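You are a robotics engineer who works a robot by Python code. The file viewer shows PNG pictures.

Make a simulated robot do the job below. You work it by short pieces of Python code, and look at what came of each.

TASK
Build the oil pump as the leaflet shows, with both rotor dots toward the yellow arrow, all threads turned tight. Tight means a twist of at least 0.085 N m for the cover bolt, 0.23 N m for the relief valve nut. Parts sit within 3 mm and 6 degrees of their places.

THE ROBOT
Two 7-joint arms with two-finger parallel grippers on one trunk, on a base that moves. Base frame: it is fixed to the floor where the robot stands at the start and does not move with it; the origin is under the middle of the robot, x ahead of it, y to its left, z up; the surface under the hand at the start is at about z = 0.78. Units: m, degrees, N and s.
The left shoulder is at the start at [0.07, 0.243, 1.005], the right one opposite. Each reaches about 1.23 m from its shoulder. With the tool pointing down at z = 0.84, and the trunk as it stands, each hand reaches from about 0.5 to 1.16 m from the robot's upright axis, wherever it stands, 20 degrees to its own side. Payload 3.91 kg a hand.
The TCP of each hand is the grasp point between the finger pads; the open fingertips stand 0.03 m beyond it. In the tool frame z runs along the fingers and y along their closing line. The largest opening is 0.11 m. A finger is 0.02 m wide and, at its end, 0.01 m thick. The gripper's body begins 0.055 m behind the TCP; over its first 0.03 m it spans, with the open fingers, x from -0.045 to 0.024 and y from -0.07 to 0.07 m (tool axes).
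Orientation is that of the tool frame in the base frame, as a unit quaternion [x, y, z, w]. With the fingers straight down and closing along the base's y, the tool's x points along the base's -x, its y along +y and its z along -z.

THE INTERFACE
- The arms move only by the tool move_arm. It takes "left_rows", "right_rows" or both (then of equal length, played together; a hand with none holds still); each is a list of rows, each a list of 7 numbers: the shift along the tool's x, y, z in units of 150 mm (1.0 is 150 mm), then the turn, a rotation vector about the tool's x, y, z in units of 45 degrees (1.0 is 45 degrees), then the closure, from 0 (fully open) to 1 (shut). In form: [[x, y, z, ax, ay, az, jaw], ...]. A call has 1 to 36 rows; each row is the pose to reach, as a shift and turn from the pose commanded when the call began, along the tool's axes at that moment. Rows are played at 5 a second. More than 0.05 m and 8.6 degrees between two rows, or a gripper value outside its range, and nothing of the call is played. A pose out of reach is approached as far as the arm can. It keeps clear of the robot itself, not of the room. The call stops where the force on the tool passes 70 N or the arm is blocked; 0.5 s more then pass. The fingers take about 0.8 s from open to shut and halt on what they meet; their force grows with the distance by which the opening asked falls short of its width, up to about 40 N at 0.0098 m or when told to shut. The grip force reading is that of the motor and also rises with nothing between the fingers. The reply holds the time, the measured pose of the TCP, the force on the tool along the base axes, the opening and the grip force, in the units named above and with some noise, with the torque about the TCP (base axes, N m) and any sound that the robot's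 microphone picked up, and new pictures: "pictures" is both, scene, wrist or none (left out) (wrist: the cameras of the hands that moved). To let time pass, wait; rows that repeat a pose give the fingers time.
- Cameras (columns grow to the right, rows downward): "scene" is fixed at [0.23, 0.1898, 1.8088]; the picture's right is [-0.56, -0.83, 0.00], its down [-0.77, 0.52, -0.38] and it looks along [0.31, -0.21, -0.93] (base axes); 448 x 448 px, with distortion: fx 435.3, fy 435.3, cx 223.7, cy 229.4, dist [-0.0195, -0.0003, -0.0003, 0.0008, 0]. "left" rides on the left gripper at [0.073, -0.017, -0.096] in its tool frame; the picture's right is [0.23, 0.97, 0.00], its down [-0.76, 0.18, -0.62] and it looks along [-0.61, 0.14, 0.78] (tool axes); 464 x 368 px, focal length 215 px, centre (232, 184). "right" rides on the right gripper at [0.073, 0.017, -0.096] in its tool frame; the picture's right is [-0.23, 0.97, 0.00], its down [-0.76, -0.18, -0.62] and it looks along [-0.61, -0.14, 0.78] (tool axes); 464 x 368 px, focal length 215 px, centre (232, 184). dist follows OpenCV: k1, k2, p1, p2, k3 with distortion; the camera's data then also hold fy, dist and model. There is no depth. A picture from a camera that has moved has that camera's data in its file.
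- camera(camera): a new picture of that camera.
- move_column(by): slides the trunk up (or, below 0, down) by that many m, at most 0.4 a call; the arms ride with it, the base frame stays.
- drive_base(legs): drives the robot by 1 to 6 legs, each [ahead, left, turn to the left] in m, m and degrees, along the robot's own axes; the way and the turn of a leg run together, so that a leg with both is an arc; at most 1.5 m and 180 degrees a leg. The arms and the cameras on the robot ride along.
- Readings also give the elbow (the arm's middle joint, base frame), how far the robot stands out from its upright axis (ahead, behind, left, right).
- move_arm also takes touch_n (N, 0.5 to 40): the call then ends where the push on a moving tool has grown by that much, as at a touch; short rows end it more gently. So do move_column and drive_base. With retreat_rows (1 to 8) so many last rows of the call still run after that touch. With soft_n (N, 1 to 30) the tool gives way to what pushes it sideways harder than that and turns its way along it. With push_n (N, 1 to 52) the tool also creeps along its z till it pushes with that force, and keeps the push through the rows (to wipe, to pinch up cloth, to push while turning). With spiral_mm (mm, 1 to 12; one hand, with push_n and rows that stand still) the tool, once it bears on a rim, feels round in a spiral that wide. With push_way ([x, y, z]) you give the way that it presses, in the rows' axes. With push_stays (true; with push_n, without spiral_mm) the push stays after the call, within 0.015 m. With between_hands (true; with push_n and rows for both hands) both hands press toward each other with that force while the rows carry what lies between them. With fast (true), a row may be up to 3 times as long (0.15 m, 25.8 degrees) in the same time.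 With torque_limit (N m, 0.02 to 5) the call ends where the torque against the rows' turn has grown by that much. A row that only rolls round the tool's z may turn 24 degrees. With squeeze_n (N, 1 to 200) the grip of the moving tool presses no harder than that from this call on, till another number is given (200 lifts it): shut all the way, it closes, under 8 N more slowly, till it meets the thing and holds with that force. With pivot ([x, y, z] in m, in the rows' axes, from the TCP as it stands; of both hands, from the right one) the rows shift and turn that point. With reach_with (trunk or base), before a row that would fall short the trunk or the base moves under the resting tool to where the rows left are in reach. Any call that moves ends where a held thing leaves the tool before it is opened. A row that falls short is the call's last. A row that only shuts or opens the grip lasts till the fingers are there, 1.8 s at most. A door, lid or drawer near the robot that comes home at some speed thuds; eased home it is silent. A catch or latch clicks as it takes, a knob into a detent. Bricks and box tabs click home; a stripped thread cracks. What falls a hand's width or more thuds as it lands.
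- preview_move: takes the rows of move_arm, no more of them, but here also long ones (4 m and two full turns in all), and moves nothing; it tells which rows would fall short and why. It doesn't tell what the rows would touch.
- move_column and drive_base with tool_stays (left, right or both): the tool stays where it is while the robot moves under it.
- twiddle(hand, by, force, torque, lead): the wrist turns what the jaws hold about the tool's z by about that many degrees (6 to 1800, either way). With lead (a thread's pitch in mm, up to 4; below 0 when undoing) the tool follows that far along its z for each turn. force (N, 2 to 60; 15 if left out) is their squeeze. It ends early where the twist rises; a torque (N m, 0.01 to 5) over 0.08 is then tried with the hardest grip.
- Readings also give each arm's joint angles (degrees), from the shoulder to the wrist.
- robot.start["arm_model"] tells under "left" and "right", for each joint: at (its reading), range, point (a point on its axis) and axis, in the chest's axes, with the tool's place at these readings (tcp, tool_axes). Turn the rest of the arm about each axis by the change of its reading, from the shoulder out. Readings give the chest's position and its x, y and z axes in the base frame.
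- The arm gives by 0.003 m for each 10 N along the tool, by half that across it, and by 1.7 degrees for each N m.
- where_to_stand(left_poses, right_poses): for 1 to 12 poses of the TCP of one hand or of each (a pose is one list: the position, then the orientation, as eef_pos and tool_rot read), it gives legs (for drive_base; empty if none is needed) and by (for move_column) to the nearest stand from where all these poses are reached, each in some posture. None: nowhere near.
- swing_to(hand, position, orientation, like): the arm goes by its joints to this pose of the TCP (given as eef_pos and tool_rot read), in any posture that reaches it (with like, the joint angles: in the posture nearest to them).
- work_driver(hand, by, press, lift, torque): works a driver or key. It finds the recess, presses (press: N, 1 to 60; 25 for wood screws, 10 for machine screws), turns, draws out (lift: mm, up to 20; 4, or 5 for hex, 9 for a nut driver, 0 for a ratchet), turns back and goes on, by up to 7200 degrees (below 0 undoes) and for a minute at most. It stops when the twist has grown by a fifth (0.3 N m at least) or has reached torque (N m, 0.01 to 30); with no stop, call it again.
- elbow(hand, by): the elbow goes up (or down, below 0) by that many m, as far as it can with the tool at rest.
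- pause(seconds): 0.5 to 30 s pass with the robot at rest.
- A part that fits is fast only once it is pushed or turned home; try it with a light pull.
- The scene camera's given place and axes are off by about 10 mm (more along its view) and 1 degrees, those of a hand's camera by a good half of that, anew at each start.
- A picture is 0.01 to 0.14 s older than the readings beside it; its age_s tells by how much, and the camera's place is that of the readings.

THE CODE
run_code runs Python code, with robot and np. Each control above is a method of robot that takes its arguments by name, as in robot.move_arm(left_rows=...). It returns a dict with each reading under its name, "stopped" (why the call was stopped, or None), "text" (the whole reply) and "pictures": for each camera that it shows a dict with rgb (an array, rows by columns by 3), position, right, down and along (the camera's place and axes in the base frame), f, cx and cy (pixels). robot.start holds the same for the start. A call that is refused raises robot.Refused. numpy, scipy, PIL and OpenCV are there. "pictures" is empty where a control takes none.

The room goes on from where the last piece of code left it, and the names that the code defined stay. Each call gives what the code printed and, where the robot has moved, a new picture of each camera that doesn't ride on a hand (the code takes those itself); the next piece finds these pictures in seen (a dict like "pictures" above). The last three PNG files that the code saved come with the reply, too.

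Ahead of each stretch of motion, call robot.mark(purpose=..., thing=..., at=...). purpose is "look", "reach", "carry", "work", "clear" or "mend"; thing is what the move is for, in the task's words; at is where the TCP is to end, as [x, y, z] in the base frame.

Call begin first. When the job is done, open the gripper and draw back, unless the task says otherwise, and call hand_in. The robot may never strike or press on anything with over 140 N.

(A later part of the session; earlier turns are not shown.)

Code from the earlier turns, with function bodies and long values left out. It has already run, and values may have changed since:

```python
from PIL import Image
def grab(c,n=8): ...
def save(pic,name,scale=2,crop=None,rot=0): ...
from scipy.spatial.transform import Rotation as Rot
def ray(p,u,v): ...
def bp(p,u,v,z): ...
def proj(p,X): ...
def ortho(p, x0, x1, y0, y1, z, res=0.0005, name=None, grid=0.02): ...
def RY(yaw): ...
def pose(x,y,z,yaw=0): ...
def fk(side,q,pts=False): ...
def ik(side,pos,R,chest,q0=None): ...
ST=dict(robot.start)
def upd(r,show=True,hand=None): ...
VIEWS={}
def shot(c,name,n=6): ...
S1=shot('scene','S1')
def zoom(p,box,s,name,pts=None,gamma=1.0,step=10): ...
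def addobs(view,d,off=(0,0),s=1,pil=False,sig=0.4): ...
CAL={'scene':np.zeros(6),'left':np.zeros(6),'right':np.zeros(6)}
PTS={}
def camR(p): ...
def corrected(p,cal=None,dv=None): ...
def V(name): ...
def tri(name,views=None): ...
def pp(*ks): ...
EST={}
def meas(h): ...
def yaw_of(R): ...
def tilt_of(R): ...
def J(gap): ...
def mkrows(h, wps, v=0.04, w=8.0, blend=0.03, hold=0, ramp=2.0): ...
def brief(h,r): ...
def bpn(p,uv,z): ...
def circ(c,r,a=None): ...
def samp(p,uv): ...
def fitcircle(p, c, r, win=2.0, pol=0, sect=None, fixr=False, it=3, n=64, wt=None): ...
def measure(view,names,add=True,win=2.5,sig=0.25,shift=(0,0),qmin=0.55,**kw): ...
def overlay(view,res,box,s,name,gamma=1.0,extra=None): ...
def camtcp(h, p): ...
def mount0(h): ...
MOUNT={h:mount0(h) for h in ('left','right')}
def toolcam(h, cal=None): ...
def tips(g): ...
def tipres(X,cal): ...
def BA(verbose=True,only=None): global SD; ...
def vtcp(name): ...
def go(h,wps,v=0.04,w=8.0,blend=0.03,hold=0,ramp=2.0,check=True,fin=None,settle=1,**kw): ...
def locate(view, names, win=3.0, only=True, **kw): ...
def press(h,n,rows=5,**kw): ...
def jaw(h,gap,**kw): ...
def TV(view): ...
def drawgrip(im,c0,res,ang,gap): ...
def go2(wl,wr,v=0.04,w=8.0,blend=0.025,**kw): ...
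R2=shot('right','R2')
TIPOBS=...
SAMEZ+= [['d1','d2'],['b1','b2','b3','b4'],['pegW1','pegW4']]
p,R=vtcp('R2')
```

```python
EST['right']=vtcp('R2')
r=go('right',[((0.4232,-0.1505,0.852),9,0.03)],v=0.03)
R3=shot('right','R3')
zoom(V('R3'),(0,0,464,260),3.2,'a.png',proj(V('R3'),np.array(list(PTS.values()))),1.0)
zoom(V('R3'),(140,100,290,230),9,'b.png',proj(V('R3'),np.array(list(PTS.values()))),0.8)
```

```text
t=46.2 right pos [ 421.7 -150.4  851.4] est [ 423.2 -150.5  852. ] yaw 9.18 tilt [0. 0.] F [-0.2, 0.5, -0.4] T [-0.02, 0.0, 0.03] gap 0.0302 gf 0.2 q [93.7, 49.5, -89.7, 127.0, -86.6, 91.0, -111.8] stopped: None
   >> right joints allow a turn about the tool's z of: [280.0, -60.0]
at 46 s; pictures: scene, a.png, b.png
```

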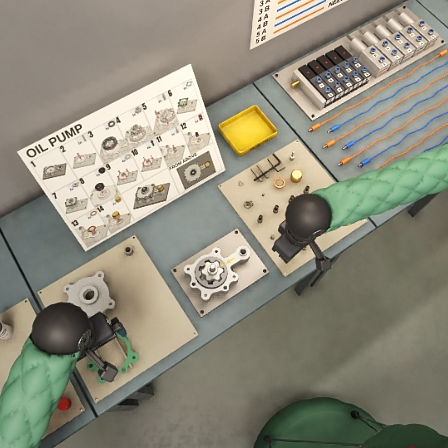

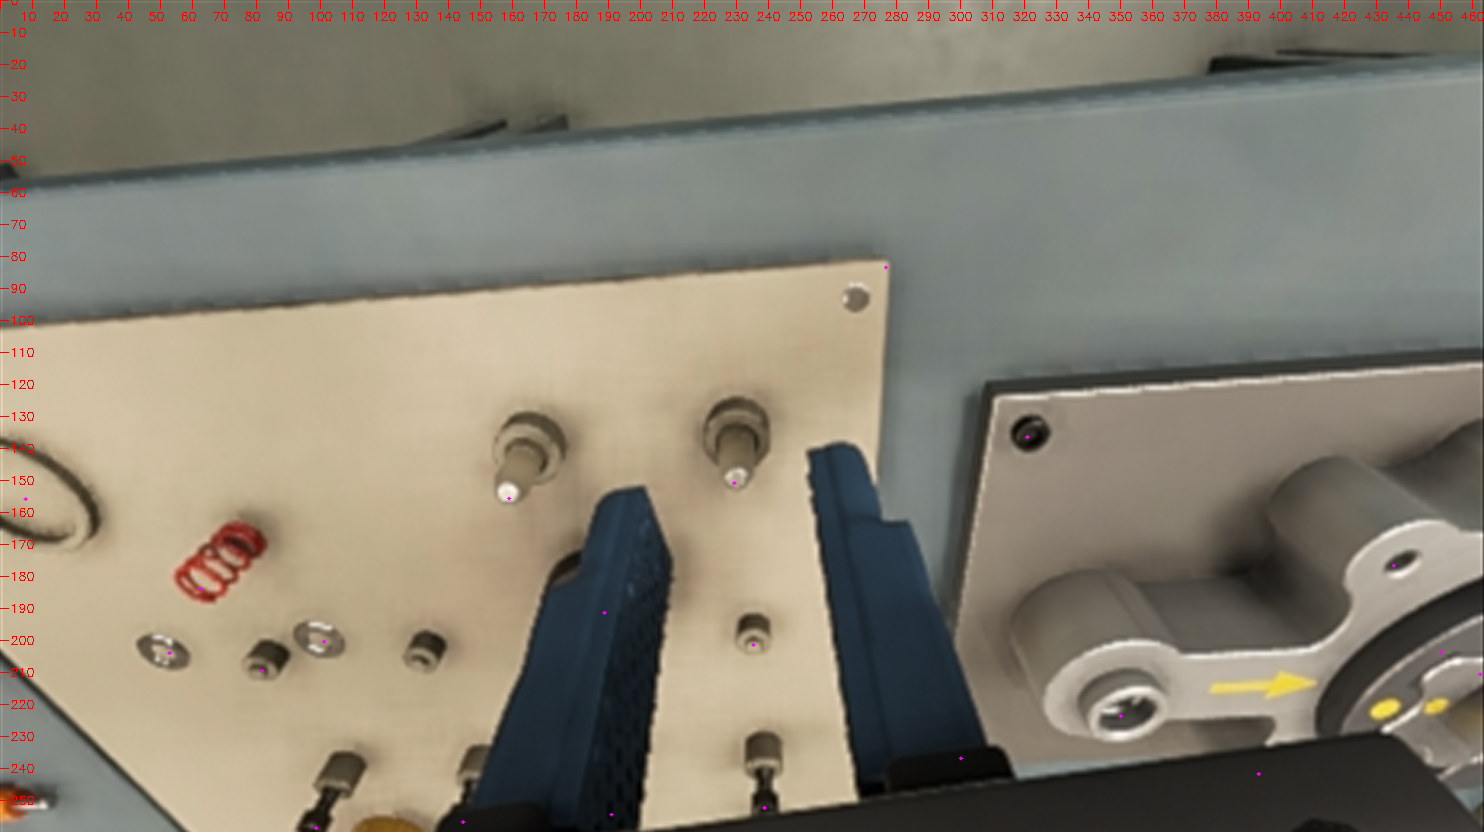

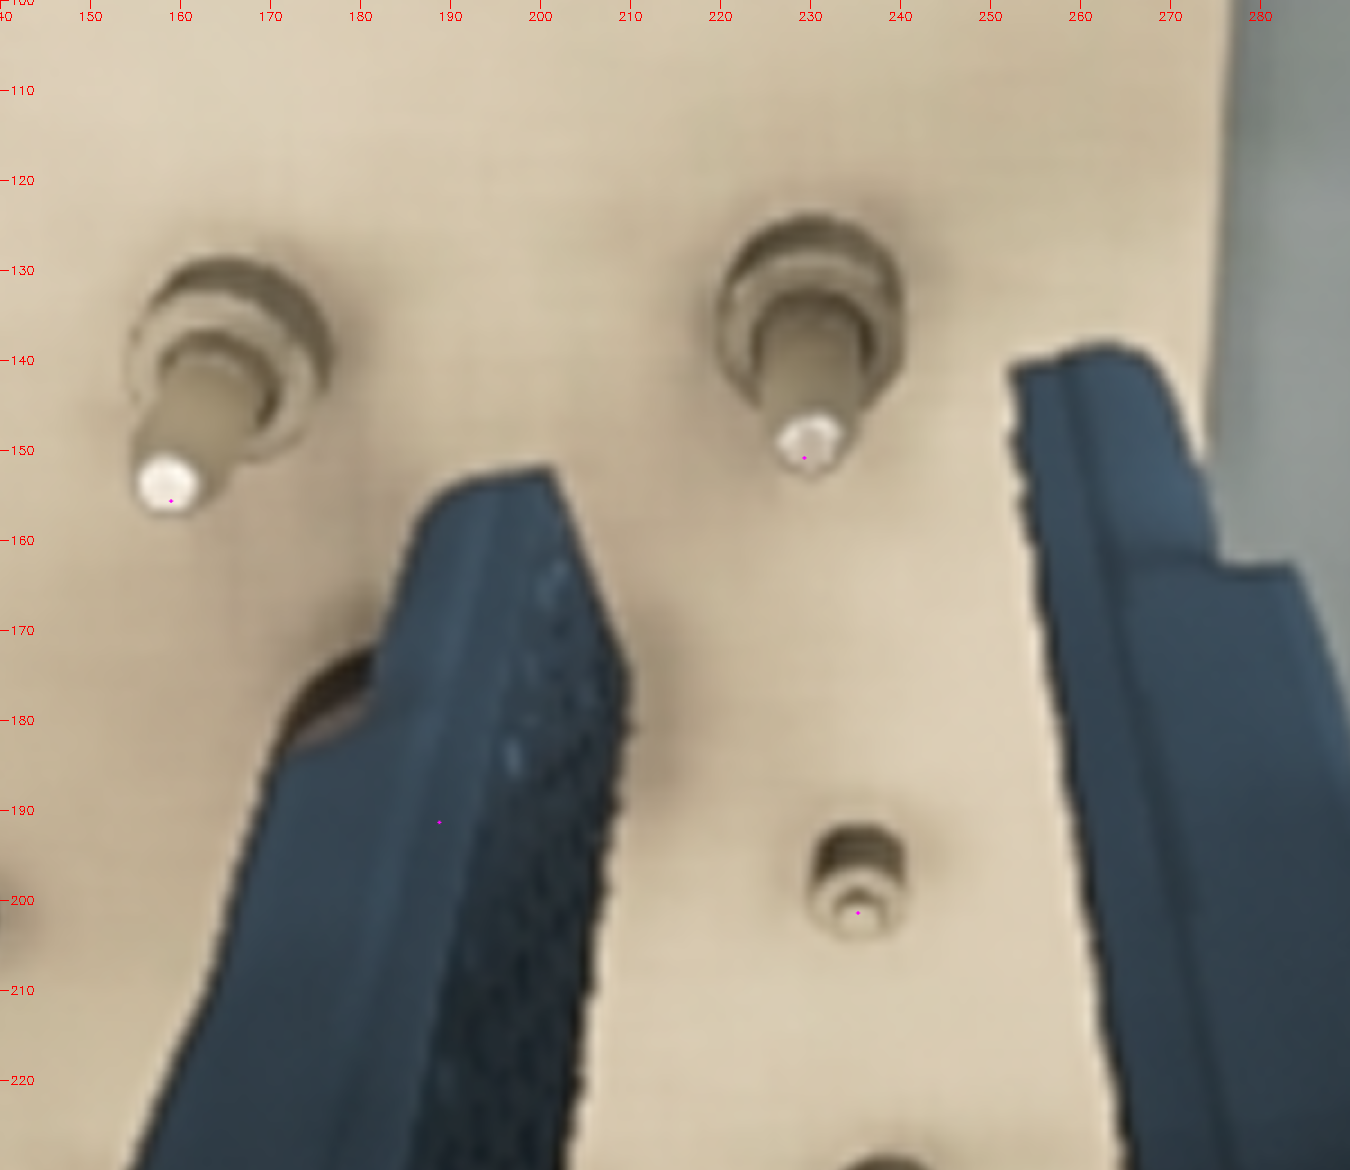

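```python
addobs('R3',dict(d1=(810,444),d2=(168,485),pegW1=(858,915)),(140,100),9,sig=0.3)
addobs('R3',dict(tR_NL=(889,261),fsNR=(1030,433),hNR=(1402,563),hValve=(1125,711),w1=(163,651),w2=(319,640),pegW4=(260,669),spring=(198,582)),(0,0),3.2,sig=0.45)
TIPOBS+=[('right',0.0302,-1,1,140+553/9,100+464/9),('right',0.0302,-1,-1,140+631/9,100+680/9),('right',0.0302,1,1,140+1007/9,100+367/9)]
BA(only=['R2','R3']); pp('d1','d2','spring','w1','w2','tR_NL','hDL','hDN','_finger')
p,R=vtcp('R3'); print(p,yaw_of(R),tilt_of(R)); print(np.round(tipres(PTS,CAL),1))
c=PTS['d1']; zt=PTS['tR_NL'][2]
ex=np.vstack([circ([c[0],c[1],zt],0.008),circ([c[0],c[1],zt+0.008],0.008),circ([c[0],c[1],zt+0.008],0.004),circ([c[0],c[1],c[2]-0.005],0.004),circ(c,0.0023)])
zoom(V('R3'),(205,115,255,165),20,'b.png',proj(V('R3'),ex),0.8,5)
```

```text
cost obs 62.5 (n 508) extra 18.1 prior 19.9
scene [ 2.55 -7.75  1.9  -0.09  0.72 -0.23] +- [2.97 3.33 1.35 0.18 0.16 0.07]
left [-6.63 -1.1  -5.82 -0.68 -0.46 -0.07] +- [0.27 0.43 0.64 0.11 0.09 0.07]
right [ 1.74 -4.78  7.7  -0.31 -0.2   0.43] +- [0.28 0.46 0.63 0.14 0.1  0.07]
R2 24 rms 0.30 worst spring [-0.05 -0.61] [ 1.12  0.46  0.12 -0.01 -0.05  0.01]
R3 11 rms 0.35 worst hValve [-0.19  0.9 ] [ 1.16 -0.45 -0.51 -0.01 -0.01  0.03]
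d1 [ 423.1 -150.4  810.6] [0.7 0.4 1.5]
d2 [ 423.  -200.1  810.6] [0.8 0.7 1.5]
spring [ 445.2 -286.5  805.9] [0.6 0.7 1.1]
w1 [ 484.7 -333.9  785.7] [0.7 0.7 1. ]
w2 [ 483.8 -283.3  785.7] [0.7 0.6 1. ]
tR_NL [ 388.7 -115.4  784.4] [0.5 0.4 0.8]
hDL [488.3  83.1 818.7] [0.4 0.3 0.8]
hDN [440.6  26.3 818.8] [0.4 0.3 0.8]
_finger [ 9.3  0.8 29.9] [0.1 0.1 0.5]
[ 0.4231 -0.1503  0.853 ] 9.249569224902674 [-0.1921 -0.0398]
[-0.2  2.1 -0.1  0.4 -0.3  0.6 -0.5  0.1  0.1 -0.5 -0.2  0.   3.7 -0.7  0.  -0.2 -2.1 -0.5  0.4 -0.1 -0.3  0.2 -1.   1.2  0.6 -0.3  0.5  0.1 -1.7 -1.2  1.1  0.2  0.4  0.6 -1.2 -0.   0.1]
at 46 s; pictures: b.png
```

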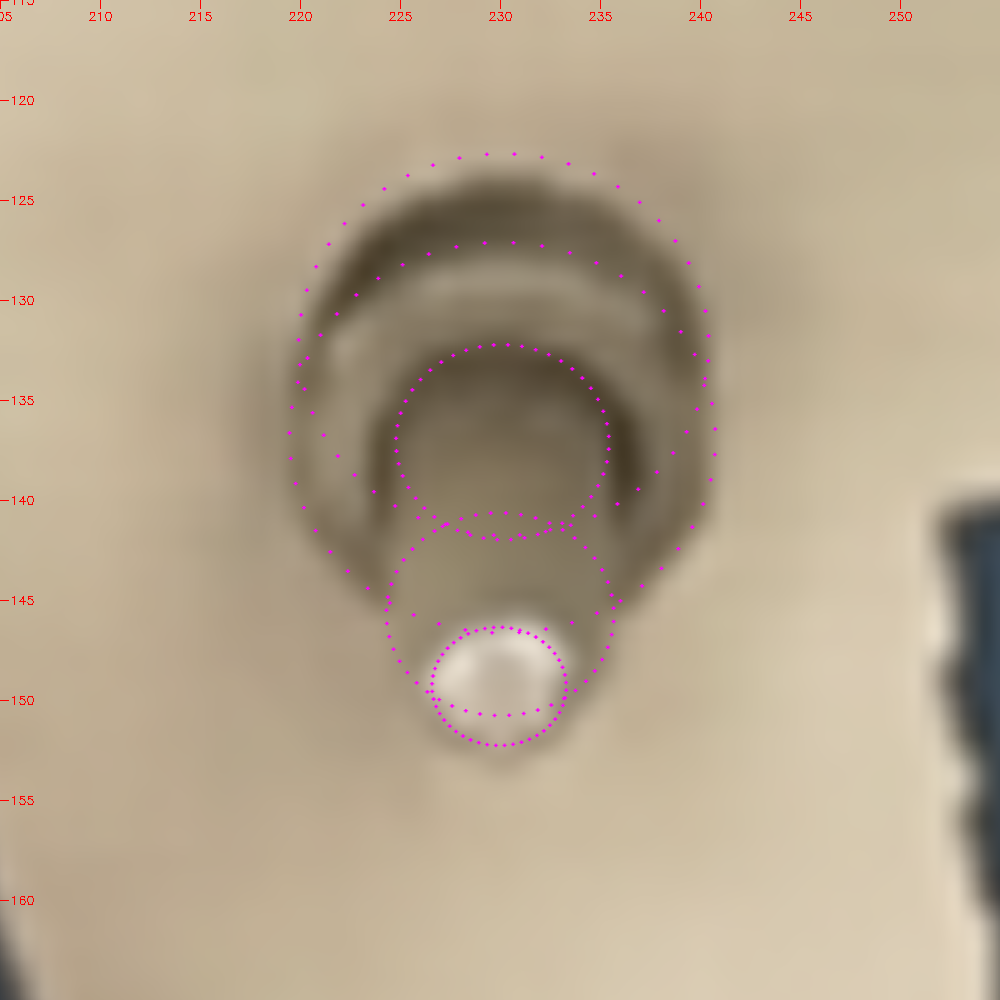

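```python
EST['right']=vtcp('R3')
r=go('right',[((0.4233,-0.1504,0.840),9,0.022),((0.4233,-0.1504,0.829),9,0.016)],v=0.012,fin=0.0,squeeze_n=40)
R4=shot('right','R4')
robot.mark(purpose='carry',thing='dowel pin',at=[0.4406,0.0263,0.853])
r=go('right',[((0.4233,-0.1504,0.865),9,None),((0.428,-0.10,0.89),9,None),((0.4406,0.0263,0.89),9,None),((0.4406,0.0263,0.869),9,None)],v=0.035,blend=0.015)
R5=shot('right','R5')
zoom(V('R4'),(0,0,464,260),3.2,'a.png',proj(V('R4'),np.array(list(PTS.values()))),0.9)
zoom(V('R5'),(0,0,464,260),3.2,'b.png',proj(V('R5'),np.array(list(PTS.values()))),0.9)
```

```text
t=48.2 right pos [ 422.4 -150.4  828. ] est [ 423.3 -150.4  829. ] yaw 8.83 tilt [0.1  0.24] F [-0.7, 0.2, 0.5] T [0.0, 0.02, -0.01] gap 0.0065 gf 39.9 q [91.7, 49.8, -90.5, 127.3, -89.0, 89.5, -111.5] stopped: None
   >> right joints allow a turn about the tool's z of: [280.0, -60.0]
t=50.5 right pos [439.7  26.6 868.6] est [440.6  26.3 869. ] yaw 8.83 tilt [0.1  0.24] F [-0.1, 0.0, -0.5] T [-0.04, 0.03, -0.01] gap 0.0065 gf 39.9 q [95.2, 29.3, -89.4, 117.7, -85.0, 90.2, -100.5] stopped: None
   >> right joints allow a turn about the tool's z of: [270.0, -70.0]
at 50 s; pictures: scene, a.png, b.png
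```

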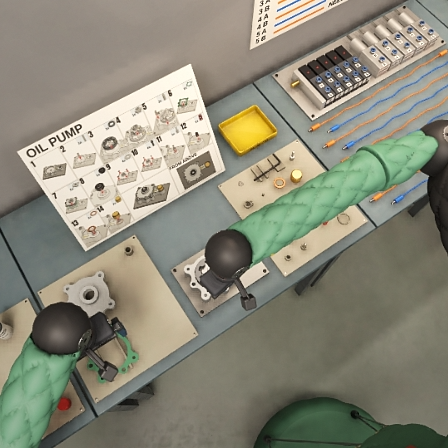

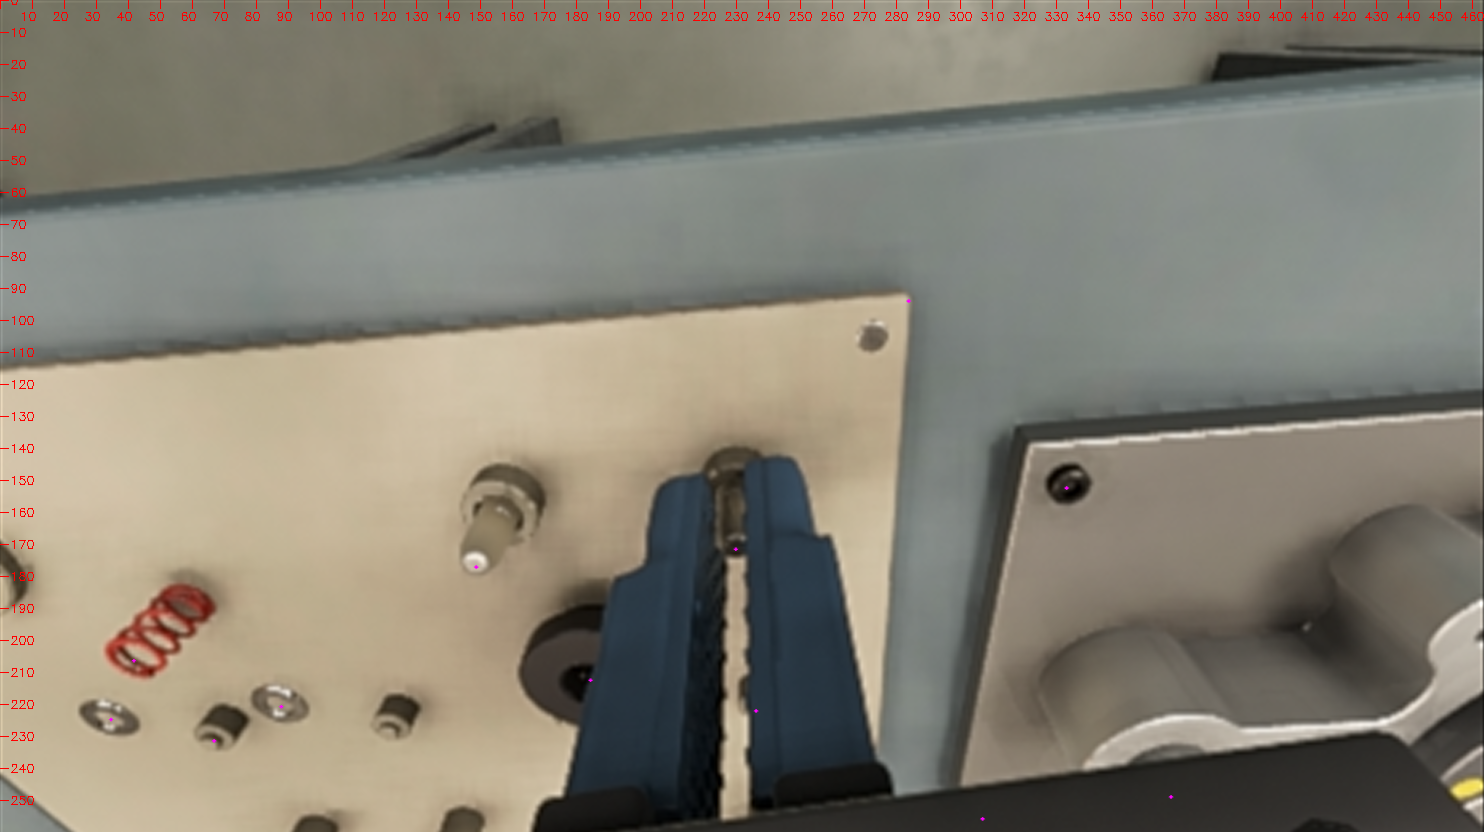

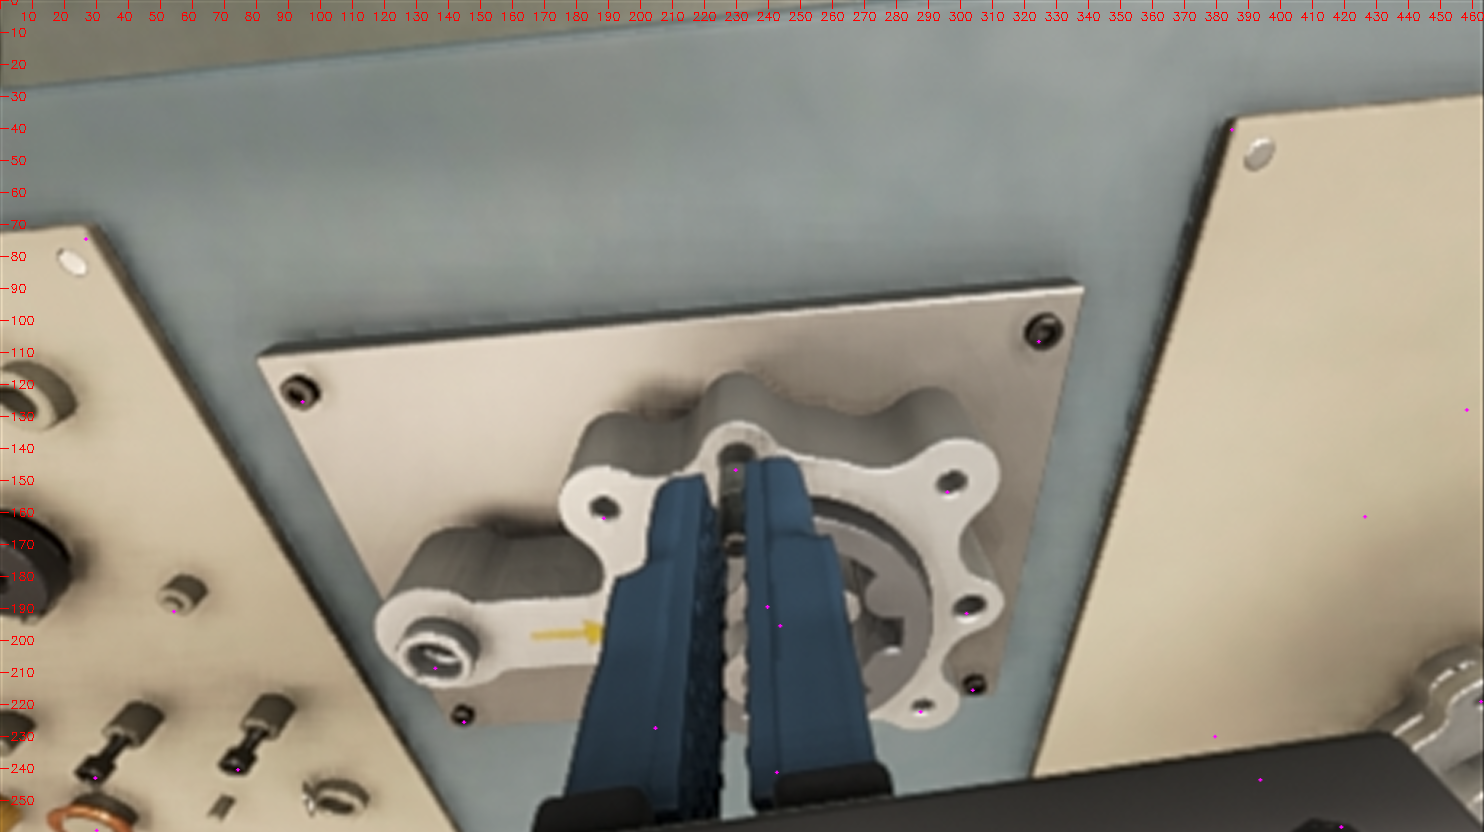

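```python
def fuse(p):
    if p['cam']=='scene' or p.get('fused'): return
    h=p['cam']; pc,Rc=camtcp(h,p); Rm=Rot.from_quat(p['rot'])
    pt=(pc+p['tcp'])/2; Rt=Rot.concatenate([Rc,Rm]).mean()
    p['position']=pt+Rt.apply(MOUNT[h][0]); p['right'],p['down'],p['along']=(Rt.as_matrix()@MOUNT[h][1]).T; p['fused']=True
dd=[]
for n,p in VIEWS.items():
    if p['cam']!='scene': dd.append(np.r_[(camtcp(p['cam'],p)[0]-p['tcp'])*1e3,np.degrees((camtcp(p['cam'],p)[1]*Rot.from_quat(p['rot']).inv()).as_rotvec())])
print(np.mean(dd,0),np.std(dd,0))
for p in VIEWS.values(): fuse(p)
def shot(c,name,n=6):
    p=grab(c,n)
    if c!='scene':
        p['tcp']=np.array(ST[c+'_eef_pos']); p['rot']=np.array(ST[c+'_tool_rot']); p['gap']=ST[c+'_finger_gap']
    p['cam']=c; fuse(p); VIEWS[name]=p; return p
SIGP,SIGR=0.7,0.07
addobs('R5',dict(tR_NL=(89,224),fsNR=(300,391),fsNL=(1043,330),hNR=(604,508),hNL=(952,482),hDL=(970,605),hFL=(921,707),fsFL=(974,684),fsFR=(463,715),hValve=(436,657),tL_NR=(1238,118)),(0,0),3.2,sig=0.4)
addobs('R4',dict(tR_NL=(911,292),fsNR=(1068,484),d2=(476,563),w1=(110,717),w2=(280,703),pegW4=(213,738),spring=(135,657)),(0,0),3.2,sig=0.4)
BA(only=['R4','R5'])
res=measure('R5',['hNR','hNL','hDL','fsNR','fsNL'],win=1.5); BA(only=['R4','R5'])
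for v in('R4','R5'): p,R=vtcp(v); print(v,p,yaw_of(R),tilt_of(R))
p,R=vtcp('R4'); dt=R.inv().apply(PTS['d1']-p); print('dowel top in tool',dt); pp('hDN','tR_NL','d1')
ex=np.vstack([circ([dt[0],0,dt[2]],0.0023),circ([dt[0],0,dt[2]+0.0255],0.004)])
o1=zoom(R5,(210,125,250,185),18,None,proj(toolcam('right'),ex),0.6,5); o2=zoom(R5,(210,125,250,185),18,None,proj(V('R5'),circ(PTS['hDN'],0.0043)),0.6,5)
Image.fromarray(np.hstack([o1,o2])).save('a.png')
```

```text
[ 0.7937 -0.0324 -0.5873 -0.0581  0.0686  0.0024] [0.9237 0.7143 1.042  0.0992 0.0699 0.0568]
cost obs 73.2 (n 544) extra 17.9 prior 21.5
scene [ 3.05 -8.22  1.34 -0.14  0.7  -0.23] +- [2.8  3.22 1.17 0.17 0.15 0.06]
left [-6.54 -0.93 -5.57 -0.59 -0.48 -0.08] +- [0.24 0.41 0.62 0.09 0.08 0.06]
right [ 1.63 -4.6   7.71 -0.25 -0.16  0.41] +- [0.22 0.4  0.61 0.1  0.08 0.06]
R5 11 rms 0.43 worst hFL [ 0.36 -0.61] [ 0.99 -0.61  0.5  -0.05 -0.02  0.05]
R4 7 rms 0.25 worst tR_NL [0.02 0.46] [ 0.08 -0.13  0.18  0.01 -0.   -0.03]
hNR       c [450.17  -5.73 818.9 ] r 3.37 dpx [-0.18  0.17] q 0.66 mad 0.20 
hNL       c [449.88  74.33 818.88] r 3.13 dpx [-0.04 -0.09] q 0.75 mad 0.18 
hDL       c [487.8  83.3 818.8] r 3.81 dpx [ 0.03 -0.03] q 0.78 mad 0.15 
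fsNR      c [426.67 -81.   791.01] r 4.04 dpx [ 0.2  -0.23] q 0.69 mad 0.12 
fsNL      c [427.42 100.4  791.03] r 4.57 dpx [0.1  0.21] q 0.73 mad 0.23 
cost obs 71.2 (n 544) extra 18.3 prior 21.6
scene [ 2.89 -8.27  1.26 -0.14  0.71 -0.23] +- [2.8  3.22 1.17 0.17 0.15 0.06]
left [-6.57 -0.94 -5.55 -0.59 -0.47 -0.07] +- [0.23 0.4  0.62 0.09 0.07 0.05]
right [ 1.67 -4.59  7.68 -0.25 -0.17  0.4 ] +- [0.22 0.4  0.61 0.1  0.08 0.06]
R5 11 rms 0.32 worst hFL [ 0.31 -0.59] [ 0.93 -0.57  0.56 -0.06 -0.02  0.06]
R4 7 rms 0.27 worst tR_NL [-0.02  0.5 ] [ 0.05 -0.13  0.17  0.01 -0.   -0.02]
R4 [ 0.4221 -0.1505  0.8285] 8.859319594708106 [0.0457 0.3111]
R5 [0.4402 0.0259 0.8689] 8.902088751776393 [0.0562 0.2681]
dowel top in tool [-0.0005  0.0001  0.0182]
hDN [440.   26.4 818.9] [0.3 0.2 0.7]
tR_NL [ 388.  -115.2  784. ] [0.4 0.3 0.7]
d1 [ 422.6 -150.3  810.4] [0.6 0.3 1.2]
at 50 s; pictures: a.png
```

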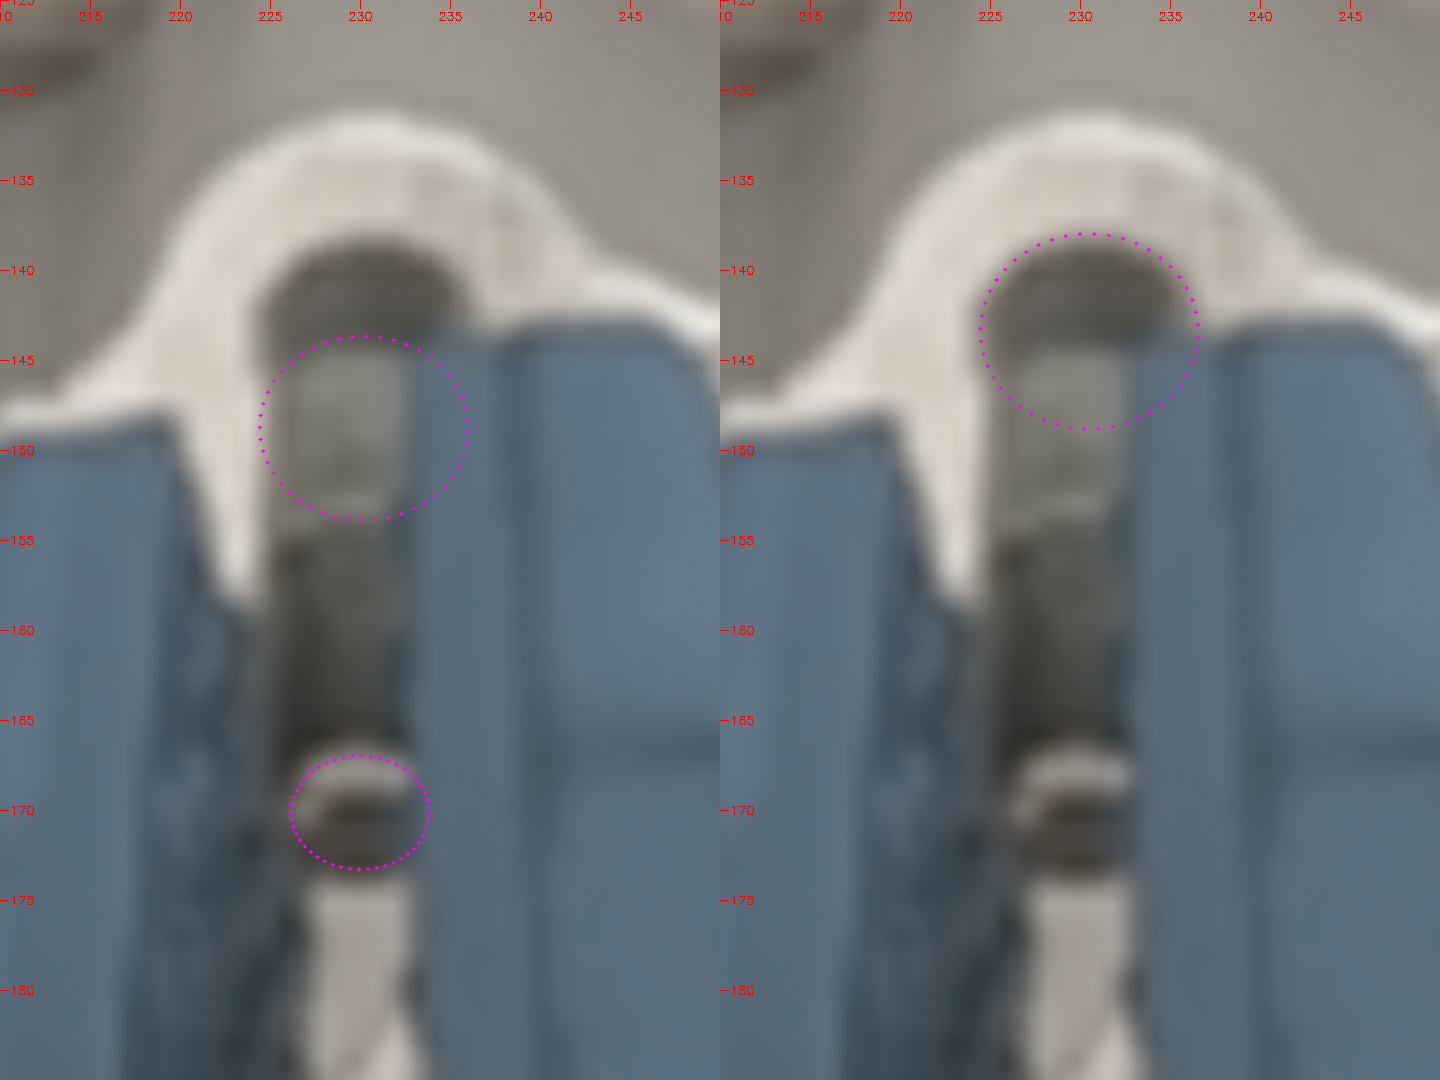

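```python
EST['right']=vtcp('R5')
r=go('right',[((0.4394,0.0263,0.866),9,None),((0.4394,0.0263,0.848),9,None)],v=0.003,ramp=1,blend=0.001,touch_n=10)
R6=shot('right','R6')
res=locate('R6',['hNR','hNL','hDL','fsNR','fsNL','fsFL'],win=3.5)
overlay('R6',res,(50,80,380,260),4.5,'a.png',0.8,extra=circ(PTS['hDN'],0.0043))
```

```text
t=52.8 right pos [439.6  27.9 853.4] est [439.6  27.9 853.4] yaw 9.06 tilt [ 0.13 -0.22] F [-1.5, -0.3, -0.8] T [0.0, 0.08, -0.01] gap 0.0065 gf 40.8 q [94.4, 29.0, -90.1, 117.7, -86.2, 90.1, -100.3] stopped: stopped in row 9 (right hand): the force on the tool changed by as much as was asked; the commanded pose now lies on the row's line, as far along as the tool got
   >> right joints allow a turn about the tool's z of: [270.0, -70.0]
   >> stopped in row 9 (right hand): the force on the tool changed by as much as was asked; the commanded pose now lies on the row's line, as far along as the tool got
hNR       c [449.97  -5.31 818.72] r 3.54 dpx [ 0.27 -0.12] q 0.77 mad 0.10 
hNL       c [449.65  74.54 818.67] r 3.14 dpx [ 0.16 -0.37] q 0.84 mad 0.19 
hDL       c [487.59  83.27 818.61] r 3.83 dpx [-0.09 -0.25] q 0.91 mad 0.15 
fsNR      c [427.26 -81.65 791.  ] r 4.07 dpx [-0.29  0.54] q 0.64 mad 0.10 
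fsNL      c [427.46 100.34 791.05] r 4.70 dpx [-0.02  0.23] q 0.66 mad 0.20 
fsFL      c [548.89 100.18 791.03] r 5.34 dpx [ 0.11 -0.12] q 0.56 mad 0.18 
cost obs 76.5 (n 556) extra 18.2 prior 24.9
scene [ 3.08 -7.91  1.25 -0.12  0.7  -0.23] +- [2.78 3.21 1.17 0.17 0.15 0.06]
left [-6.5  -1.02 -5.53 -0.62 -0.49 -0.08] +- [0.23 0.4  0.62 0.09 0.07 0.05]
right [ 1.57 -4.65  7.72 -0.28 -0.14  0.44] +- [0.21 0.4  0.61 0.09 0.07 0.05]
R6 6 rms 0.35 worst fsNR [ 0.32 -0.54] [ 0.77 -0.76  0.56  0.06 -0.04 -0.06]
vision tcp [439.48  26.8  854.01] yaw 8.95 tilt [ 0.06 -0.1 ]  minus est [-0.12 -1.1   0.61]
at 53 s; pictures: scene, a.png
```

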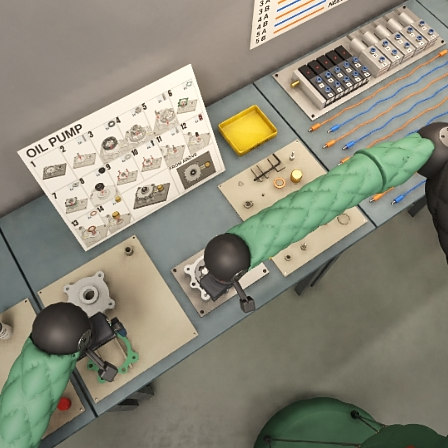

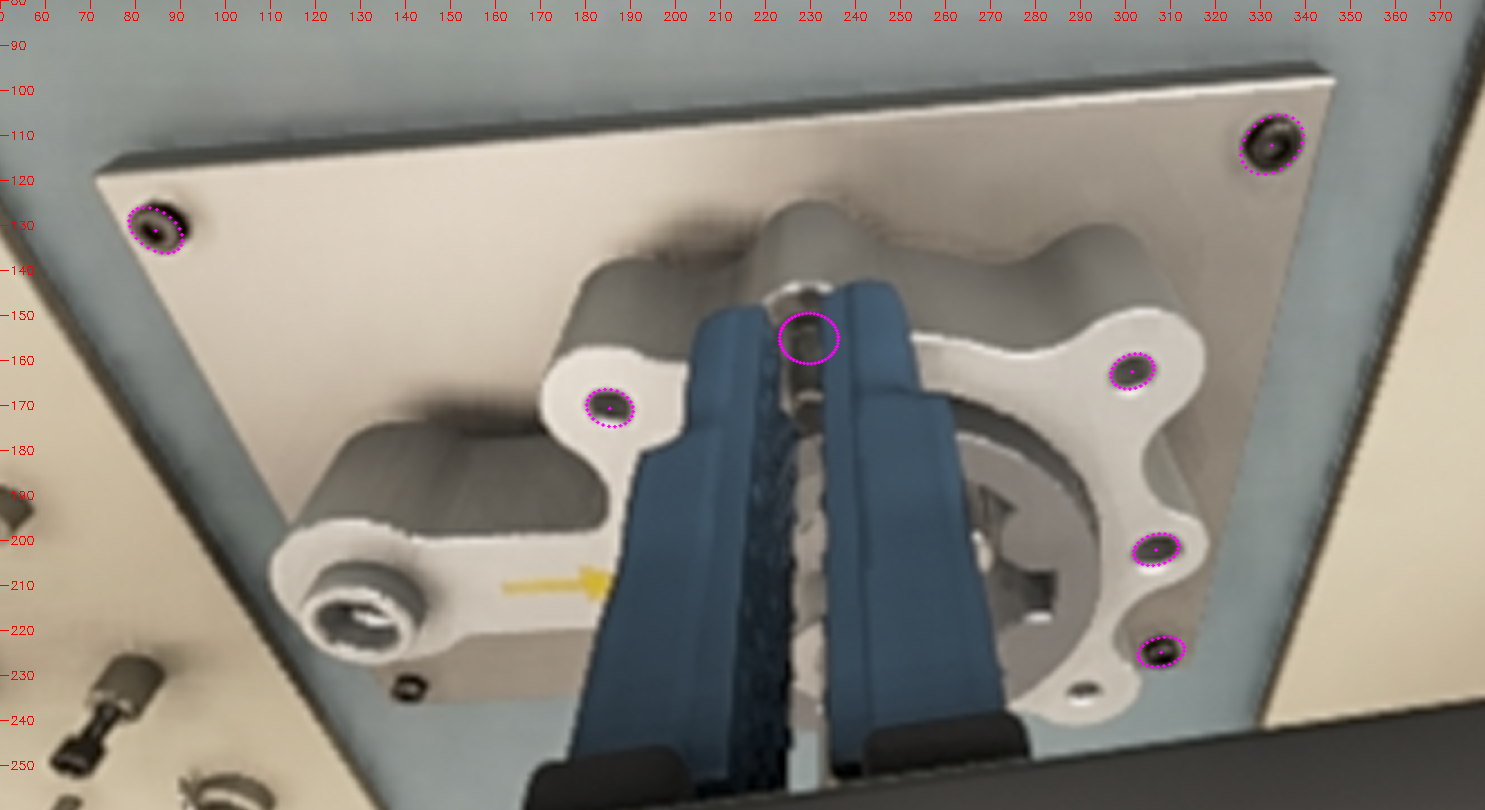

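```python
robot.mark(purpose='work',thing='dowel pin',at=[0.4394,0.0263,0.853])
r=press('right',30,6)
R7=shot('right','R7')
res=locate('R7',['hNR','hNL','hDL','fsNR','fsNL','fsFL'],win=3.5)
o1=zoom(R6,(200,125,260,185),12,None,None,0.6,5); o2=zoom(R7,(200,125,260,185),12,None,None,0.6,5)
Image.fromarray(np.hstack([o1,o2])).save('a.png')
```

```text
t=54.1 right pos [439.4  26.2 850. ] est [439.4  26.2 850. ] yaw 8.95 tilt [0.23 0.02] F [-1.3, 0.2, 30.6] T [0.02, 0.17, 0.0] gap 0.0065 gf 40.1 q [93.9, 29.1, -90.2, 117.7, -86.8, 89.8, -100.5] stopped: None
   >> right joints allow a turn about the tool's z of: [270.0, -70.0]
   >> heard: snap
hNR       c [450.14  -5.53 818.7 ] r 3.55 dpx [0.03 0.13] q 0.75 mad 0.01 
hNL       c [449.72  74.43 818.62] r 3.00 dpx [-0.03 -0.23] q 0.70 mad 0.19 
hDL       c [487.63  83.18 818.56] r 3.89 dpx [-0.2  -0.19] q 0.86 mad 0.09 
fsNR      c [426.8  -81.12 791.04] r 5.18 dpx [ 0.1  -0.04] q 0.52 mad 0.20 REJ
fsNL      c [427.31 100.34 791.09] r 4.70 dpx [0.03 0.08] q 0.62 mad 0.28 
fsFL      c [550.   100.38 791.09] r 4.09 dpx [0.1  0.55] q 0.66 mad 0.13 
cost obs 79.1 (n 566) extra 18.5 prior 25.3
scene [ 3.17 -8.13  1.22 -0.14  0.69 -0.23] +- [2.77 3.21 1.16 0.17 0.15 0.06]
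left [-6.52 -1.04 -5.55 -0.62 -0.48 -0.08] +- [0.22 0.4  0.61 0.09 0.07 0.05]
right [ 1.58 -4.58  7.74 -0.25 -0.14  0.44] +- [0.21 0.39 0.61 0.09 0.07 0.05]
R7 5 rms 0.30 worst fsFL [-0.1  -0.55] [ 0.38  0.03  0.   -0.    0.02 -0.01]
vision tcp [439.21  26.64 850.1 ] yaw 8.93 tilt [0.15 0.01]  minus est [-0.19  0.44  0.1 ]
at 54 s; pictures: scene, a.png
```

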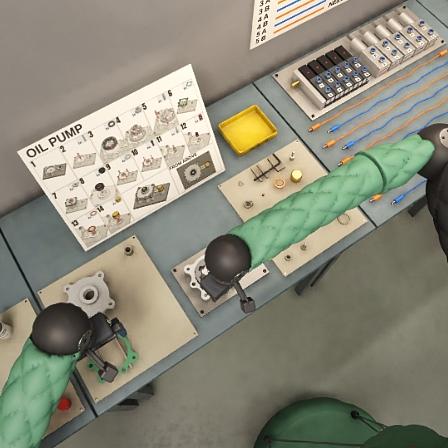

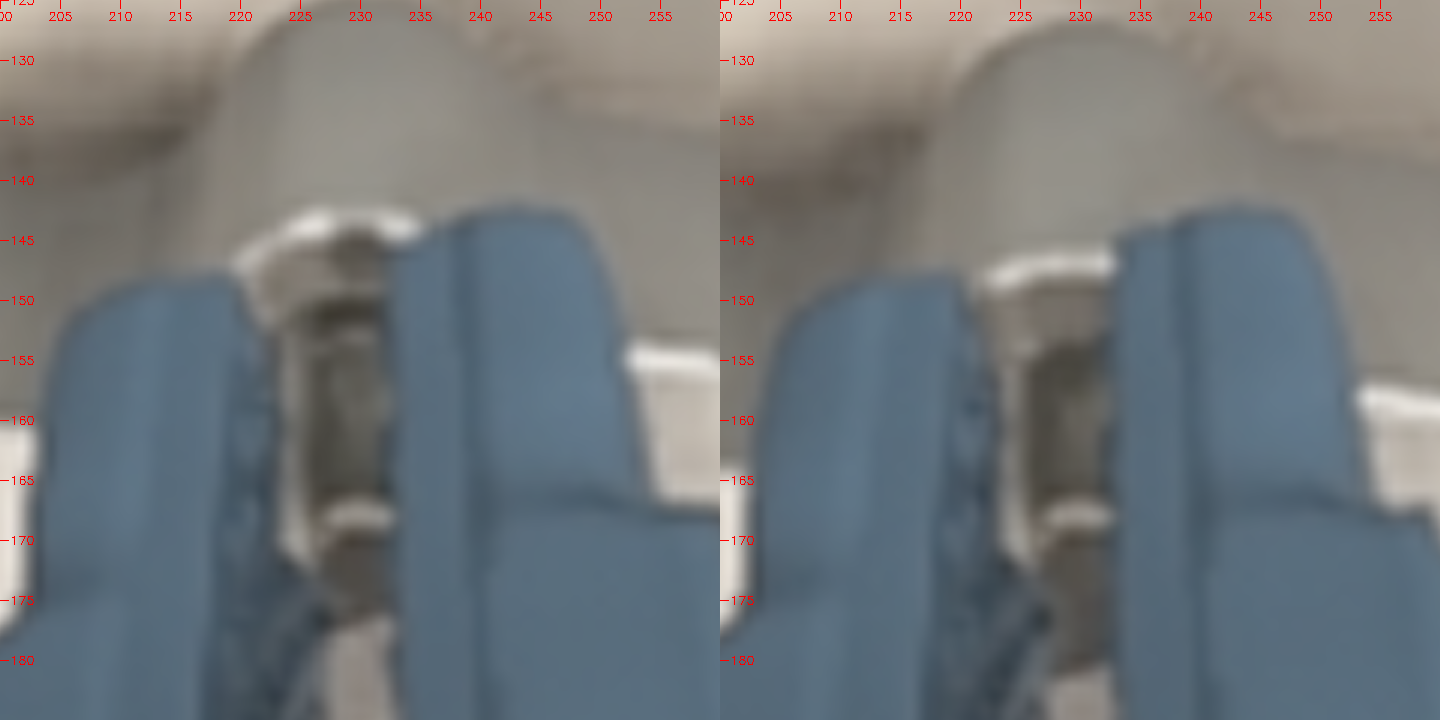

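```python
r=press('right',4,6,push_way=[0,0,-1])
R8=shot('right','R8')
res=locate('R8',['hNR','hNL','hDL','fsNR','fsNL','fsFL'],win=3.5)
o1=zoom(R7,(200,125,260,185),12,None,None,0.6,5); o2=zoom(R8,(200,125,260,185),12,None,None,0.6,5)
Image.fromarray(np.hstack([o1,o2])).save('a.png')
```

```text
t=55.5 right pos [438.4  26.7 852.7] est [438.4  26.7 852.7] yaw 9.06 tilt [ 0.13 -0.22] F [-1.4, 1.3, -4.1] T [0.09, 0.03, 0.04] gap 0.0065 gf 39.7 q [94.1, 29.1, -89.9, 117.9, -86.5, 90.1, -100.3] stopped: None
   >> right joints allow a turn about the tool's z of: [270.0, -70.0]
hNR       c [450.1   -5.58 818.65] r 3.57 dpx [-0.01  0.13] q 0.78 mad 0.09 
hNL       c [449.68  74.44 818.55] r 2.99 dpx [-0.03 -0.21] q 0.73 mad 0.19 
hDL       c [487.58  83.28 818.5 ] r 3.94 dpx [-0.08 -0.2 ] q 0.94 mad 0.10 
fsNR      c [426.92 -81.36 791.05] r 5.16 dpx [-0.08  0.2 ] q 0.50 mad 0.15 REJ
fsNL      c [427.2  100.29 791.11] r 4.69 dpx [-0.01  0.02] q 0.69 mad 0.19 
fsFL      c [549.72 100.38 791.12] r 4.12 dpx [0.1  0.38] q 0.67 mad 0.09 
cost obs 80.9 (n 576) extra 18.8 prior 26.3
scene [ 3.31 -8.33  1.16 -0.15  0.69 -0.22] +- [2.77 3.2  1.16 0.17 0.15 0.06]
left [-6.54 -1.05 -5.56 -0.62 -0.48 -0.08] +- [0.22 0.4  0.61 0.09 0.07 0.05]
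right [ 1.58 -4.52  7.78 -0.22 -0.14  0.44] +- [0.2  0.39 0.6  0.09 0.07 0.05]
R8 5 rms 0.23 worst fsFL [-0.1  -0.38] [ 0.84  0.06  0.13  0.    0.01 -0.02]
vision tcp [439.19  26.68 852.71] yaw 8.98 tilt [ 0.05 -0.16]  minus est [ 0.79 -0.02  0.01]
at 56 s; pictures: scene, a.png
```

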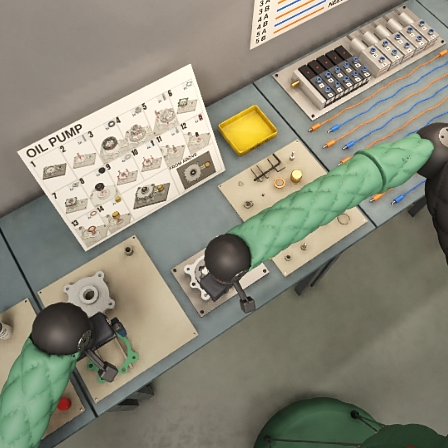

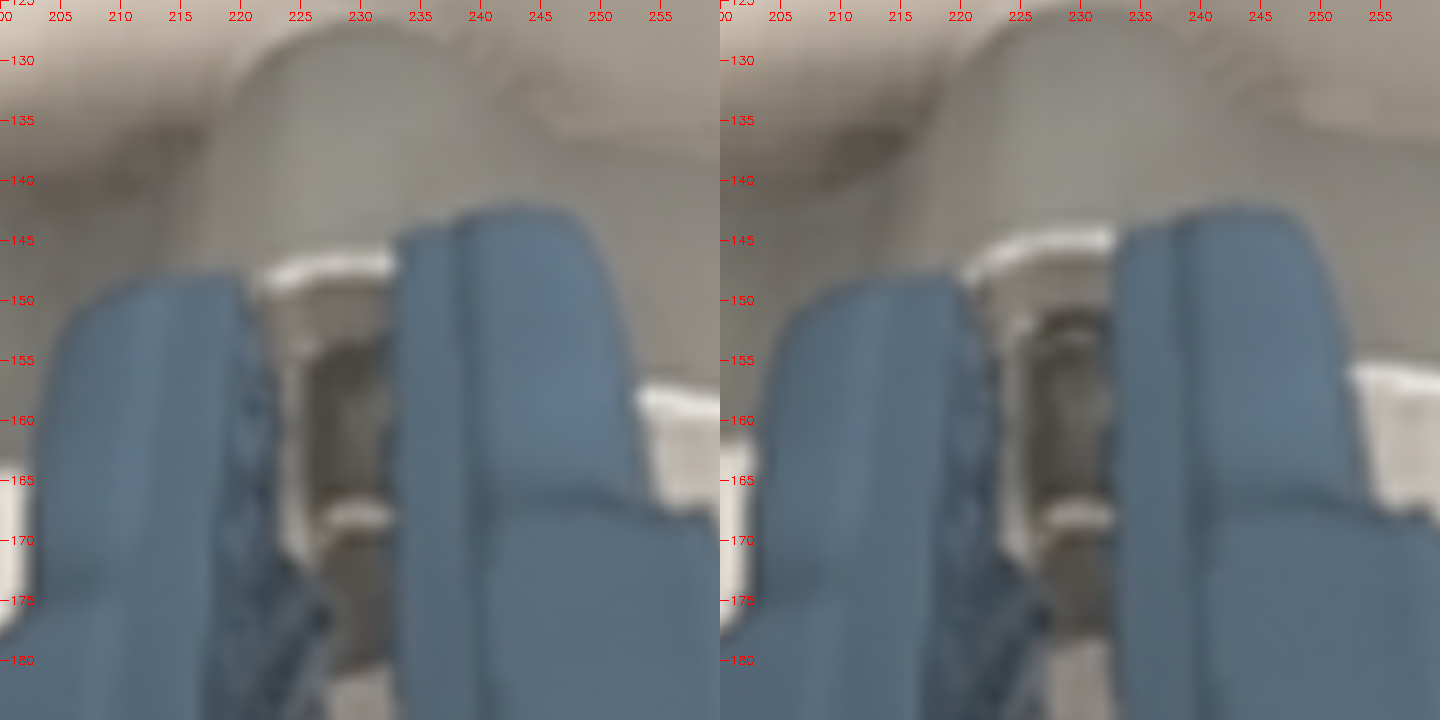

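```python
EST['right']=vtcp('R8'); p=EST['right'][0]; pp('d2')
robot.mark(purpose='clear',thing='dowel pin',at=[p[0],p[1],0.885])
r=go('right',[(p,None,0.018)],v=0.004,ramp=0,hold=1)
robot.mark(purpose='reach',thing='dowel pin',at=[0.4225,-0.200,0.829])
r=go('right',[((p[0],p[1],0.89),None,0.022),((0.4225,-0.200,0.885),-38,0.03),((0.4225,-0.200,0.851),-40,0.03)],blend=0.02)
R9=shot('right','R9'); S4=shot('scene','S4')
zoom(V('R9'),(0,0,464,260),3.2,'a.png',proj(V('R9'),np.array(list(PTS.values()))),0.9)
```

```text
d2 [ 422.4 -200.   810.4] [0.7 0.5 1.2]
t=56.3 right pos [439.6  25.1 854. ] est [439.2  26.7 852.7] yaw 9.06 tilt [ 0.02 -0.23] F [0.0, 0.8, 0.2] T [0.0, 0.01, 0.01] gap 0.0175 gf 0.0 q [94.1, 29.1, -89.9, 117.8, -86.4, 90.3, -100.4] stopped: None
   >> right joints allow a turn about the tool's z of: [270.0, -70.0]
t=59.0 right pos [ 421.4 -201.2  852.1] est [ 422.5 -200.   851. ] yaw -39.99 tilt [0. 0.] F [0.1, -0.3, -0.7] T [0.01, -0.06, 0.02] gap 0.0297 gf 0.0 q [95.9, 55.3, -91.5, 127.8, -85.7, 90.4, -67.6] stopped: None
   >> right joints allow a turn about the tool's z of: [240.0, -100.0]
at 59 s; pictures: scene, a.png
```

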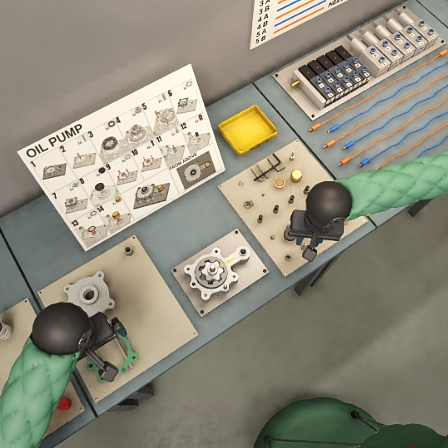

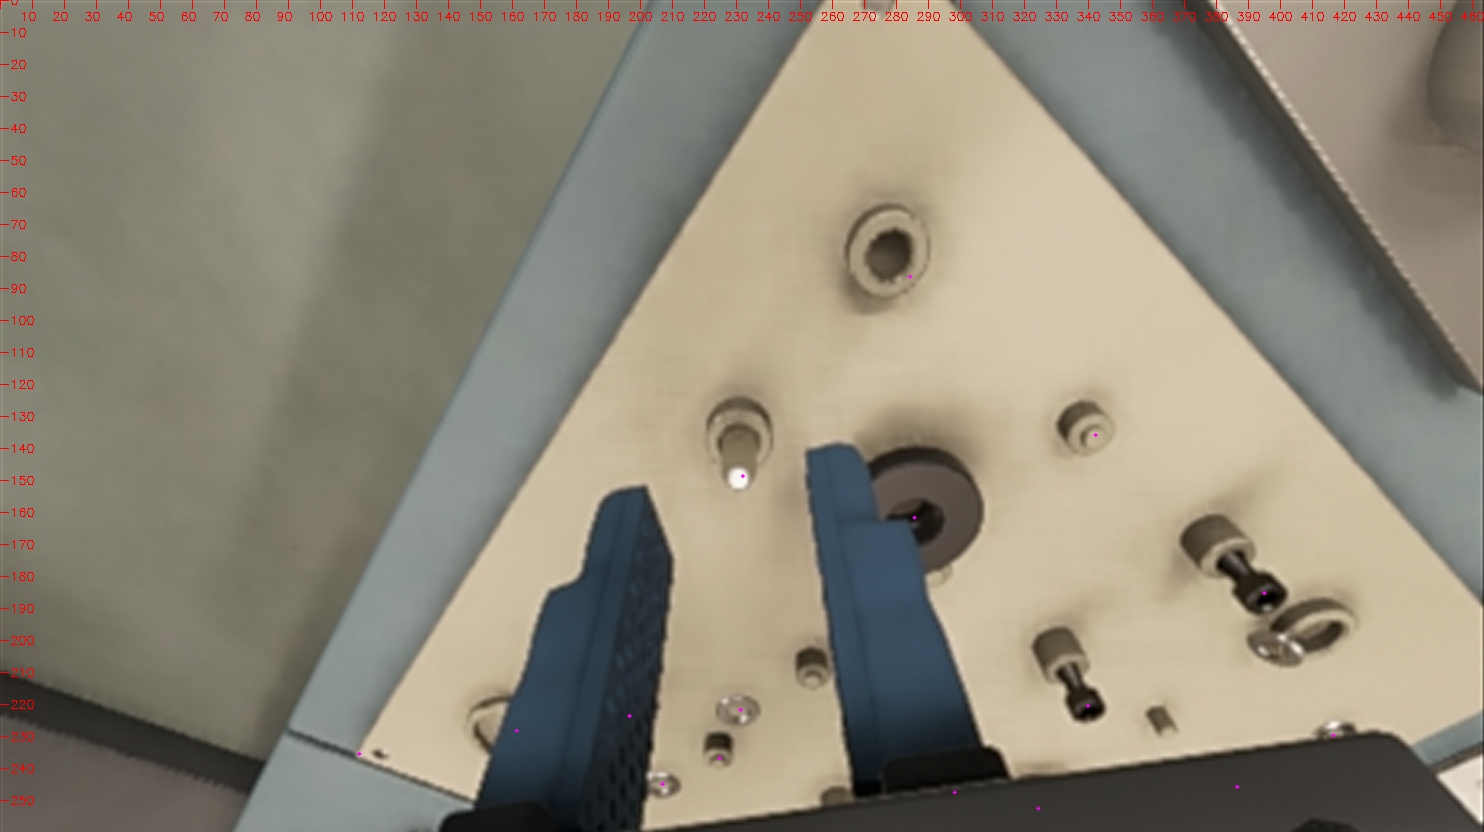

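```python
zoom(R9,(190,110,310,260),8,'a.png',None,0.8)
zoom(R9,(310,115,440,240),10,'b.png',None,0.8)
```

```text
at 59 s; pictures: a.png, b.png
```

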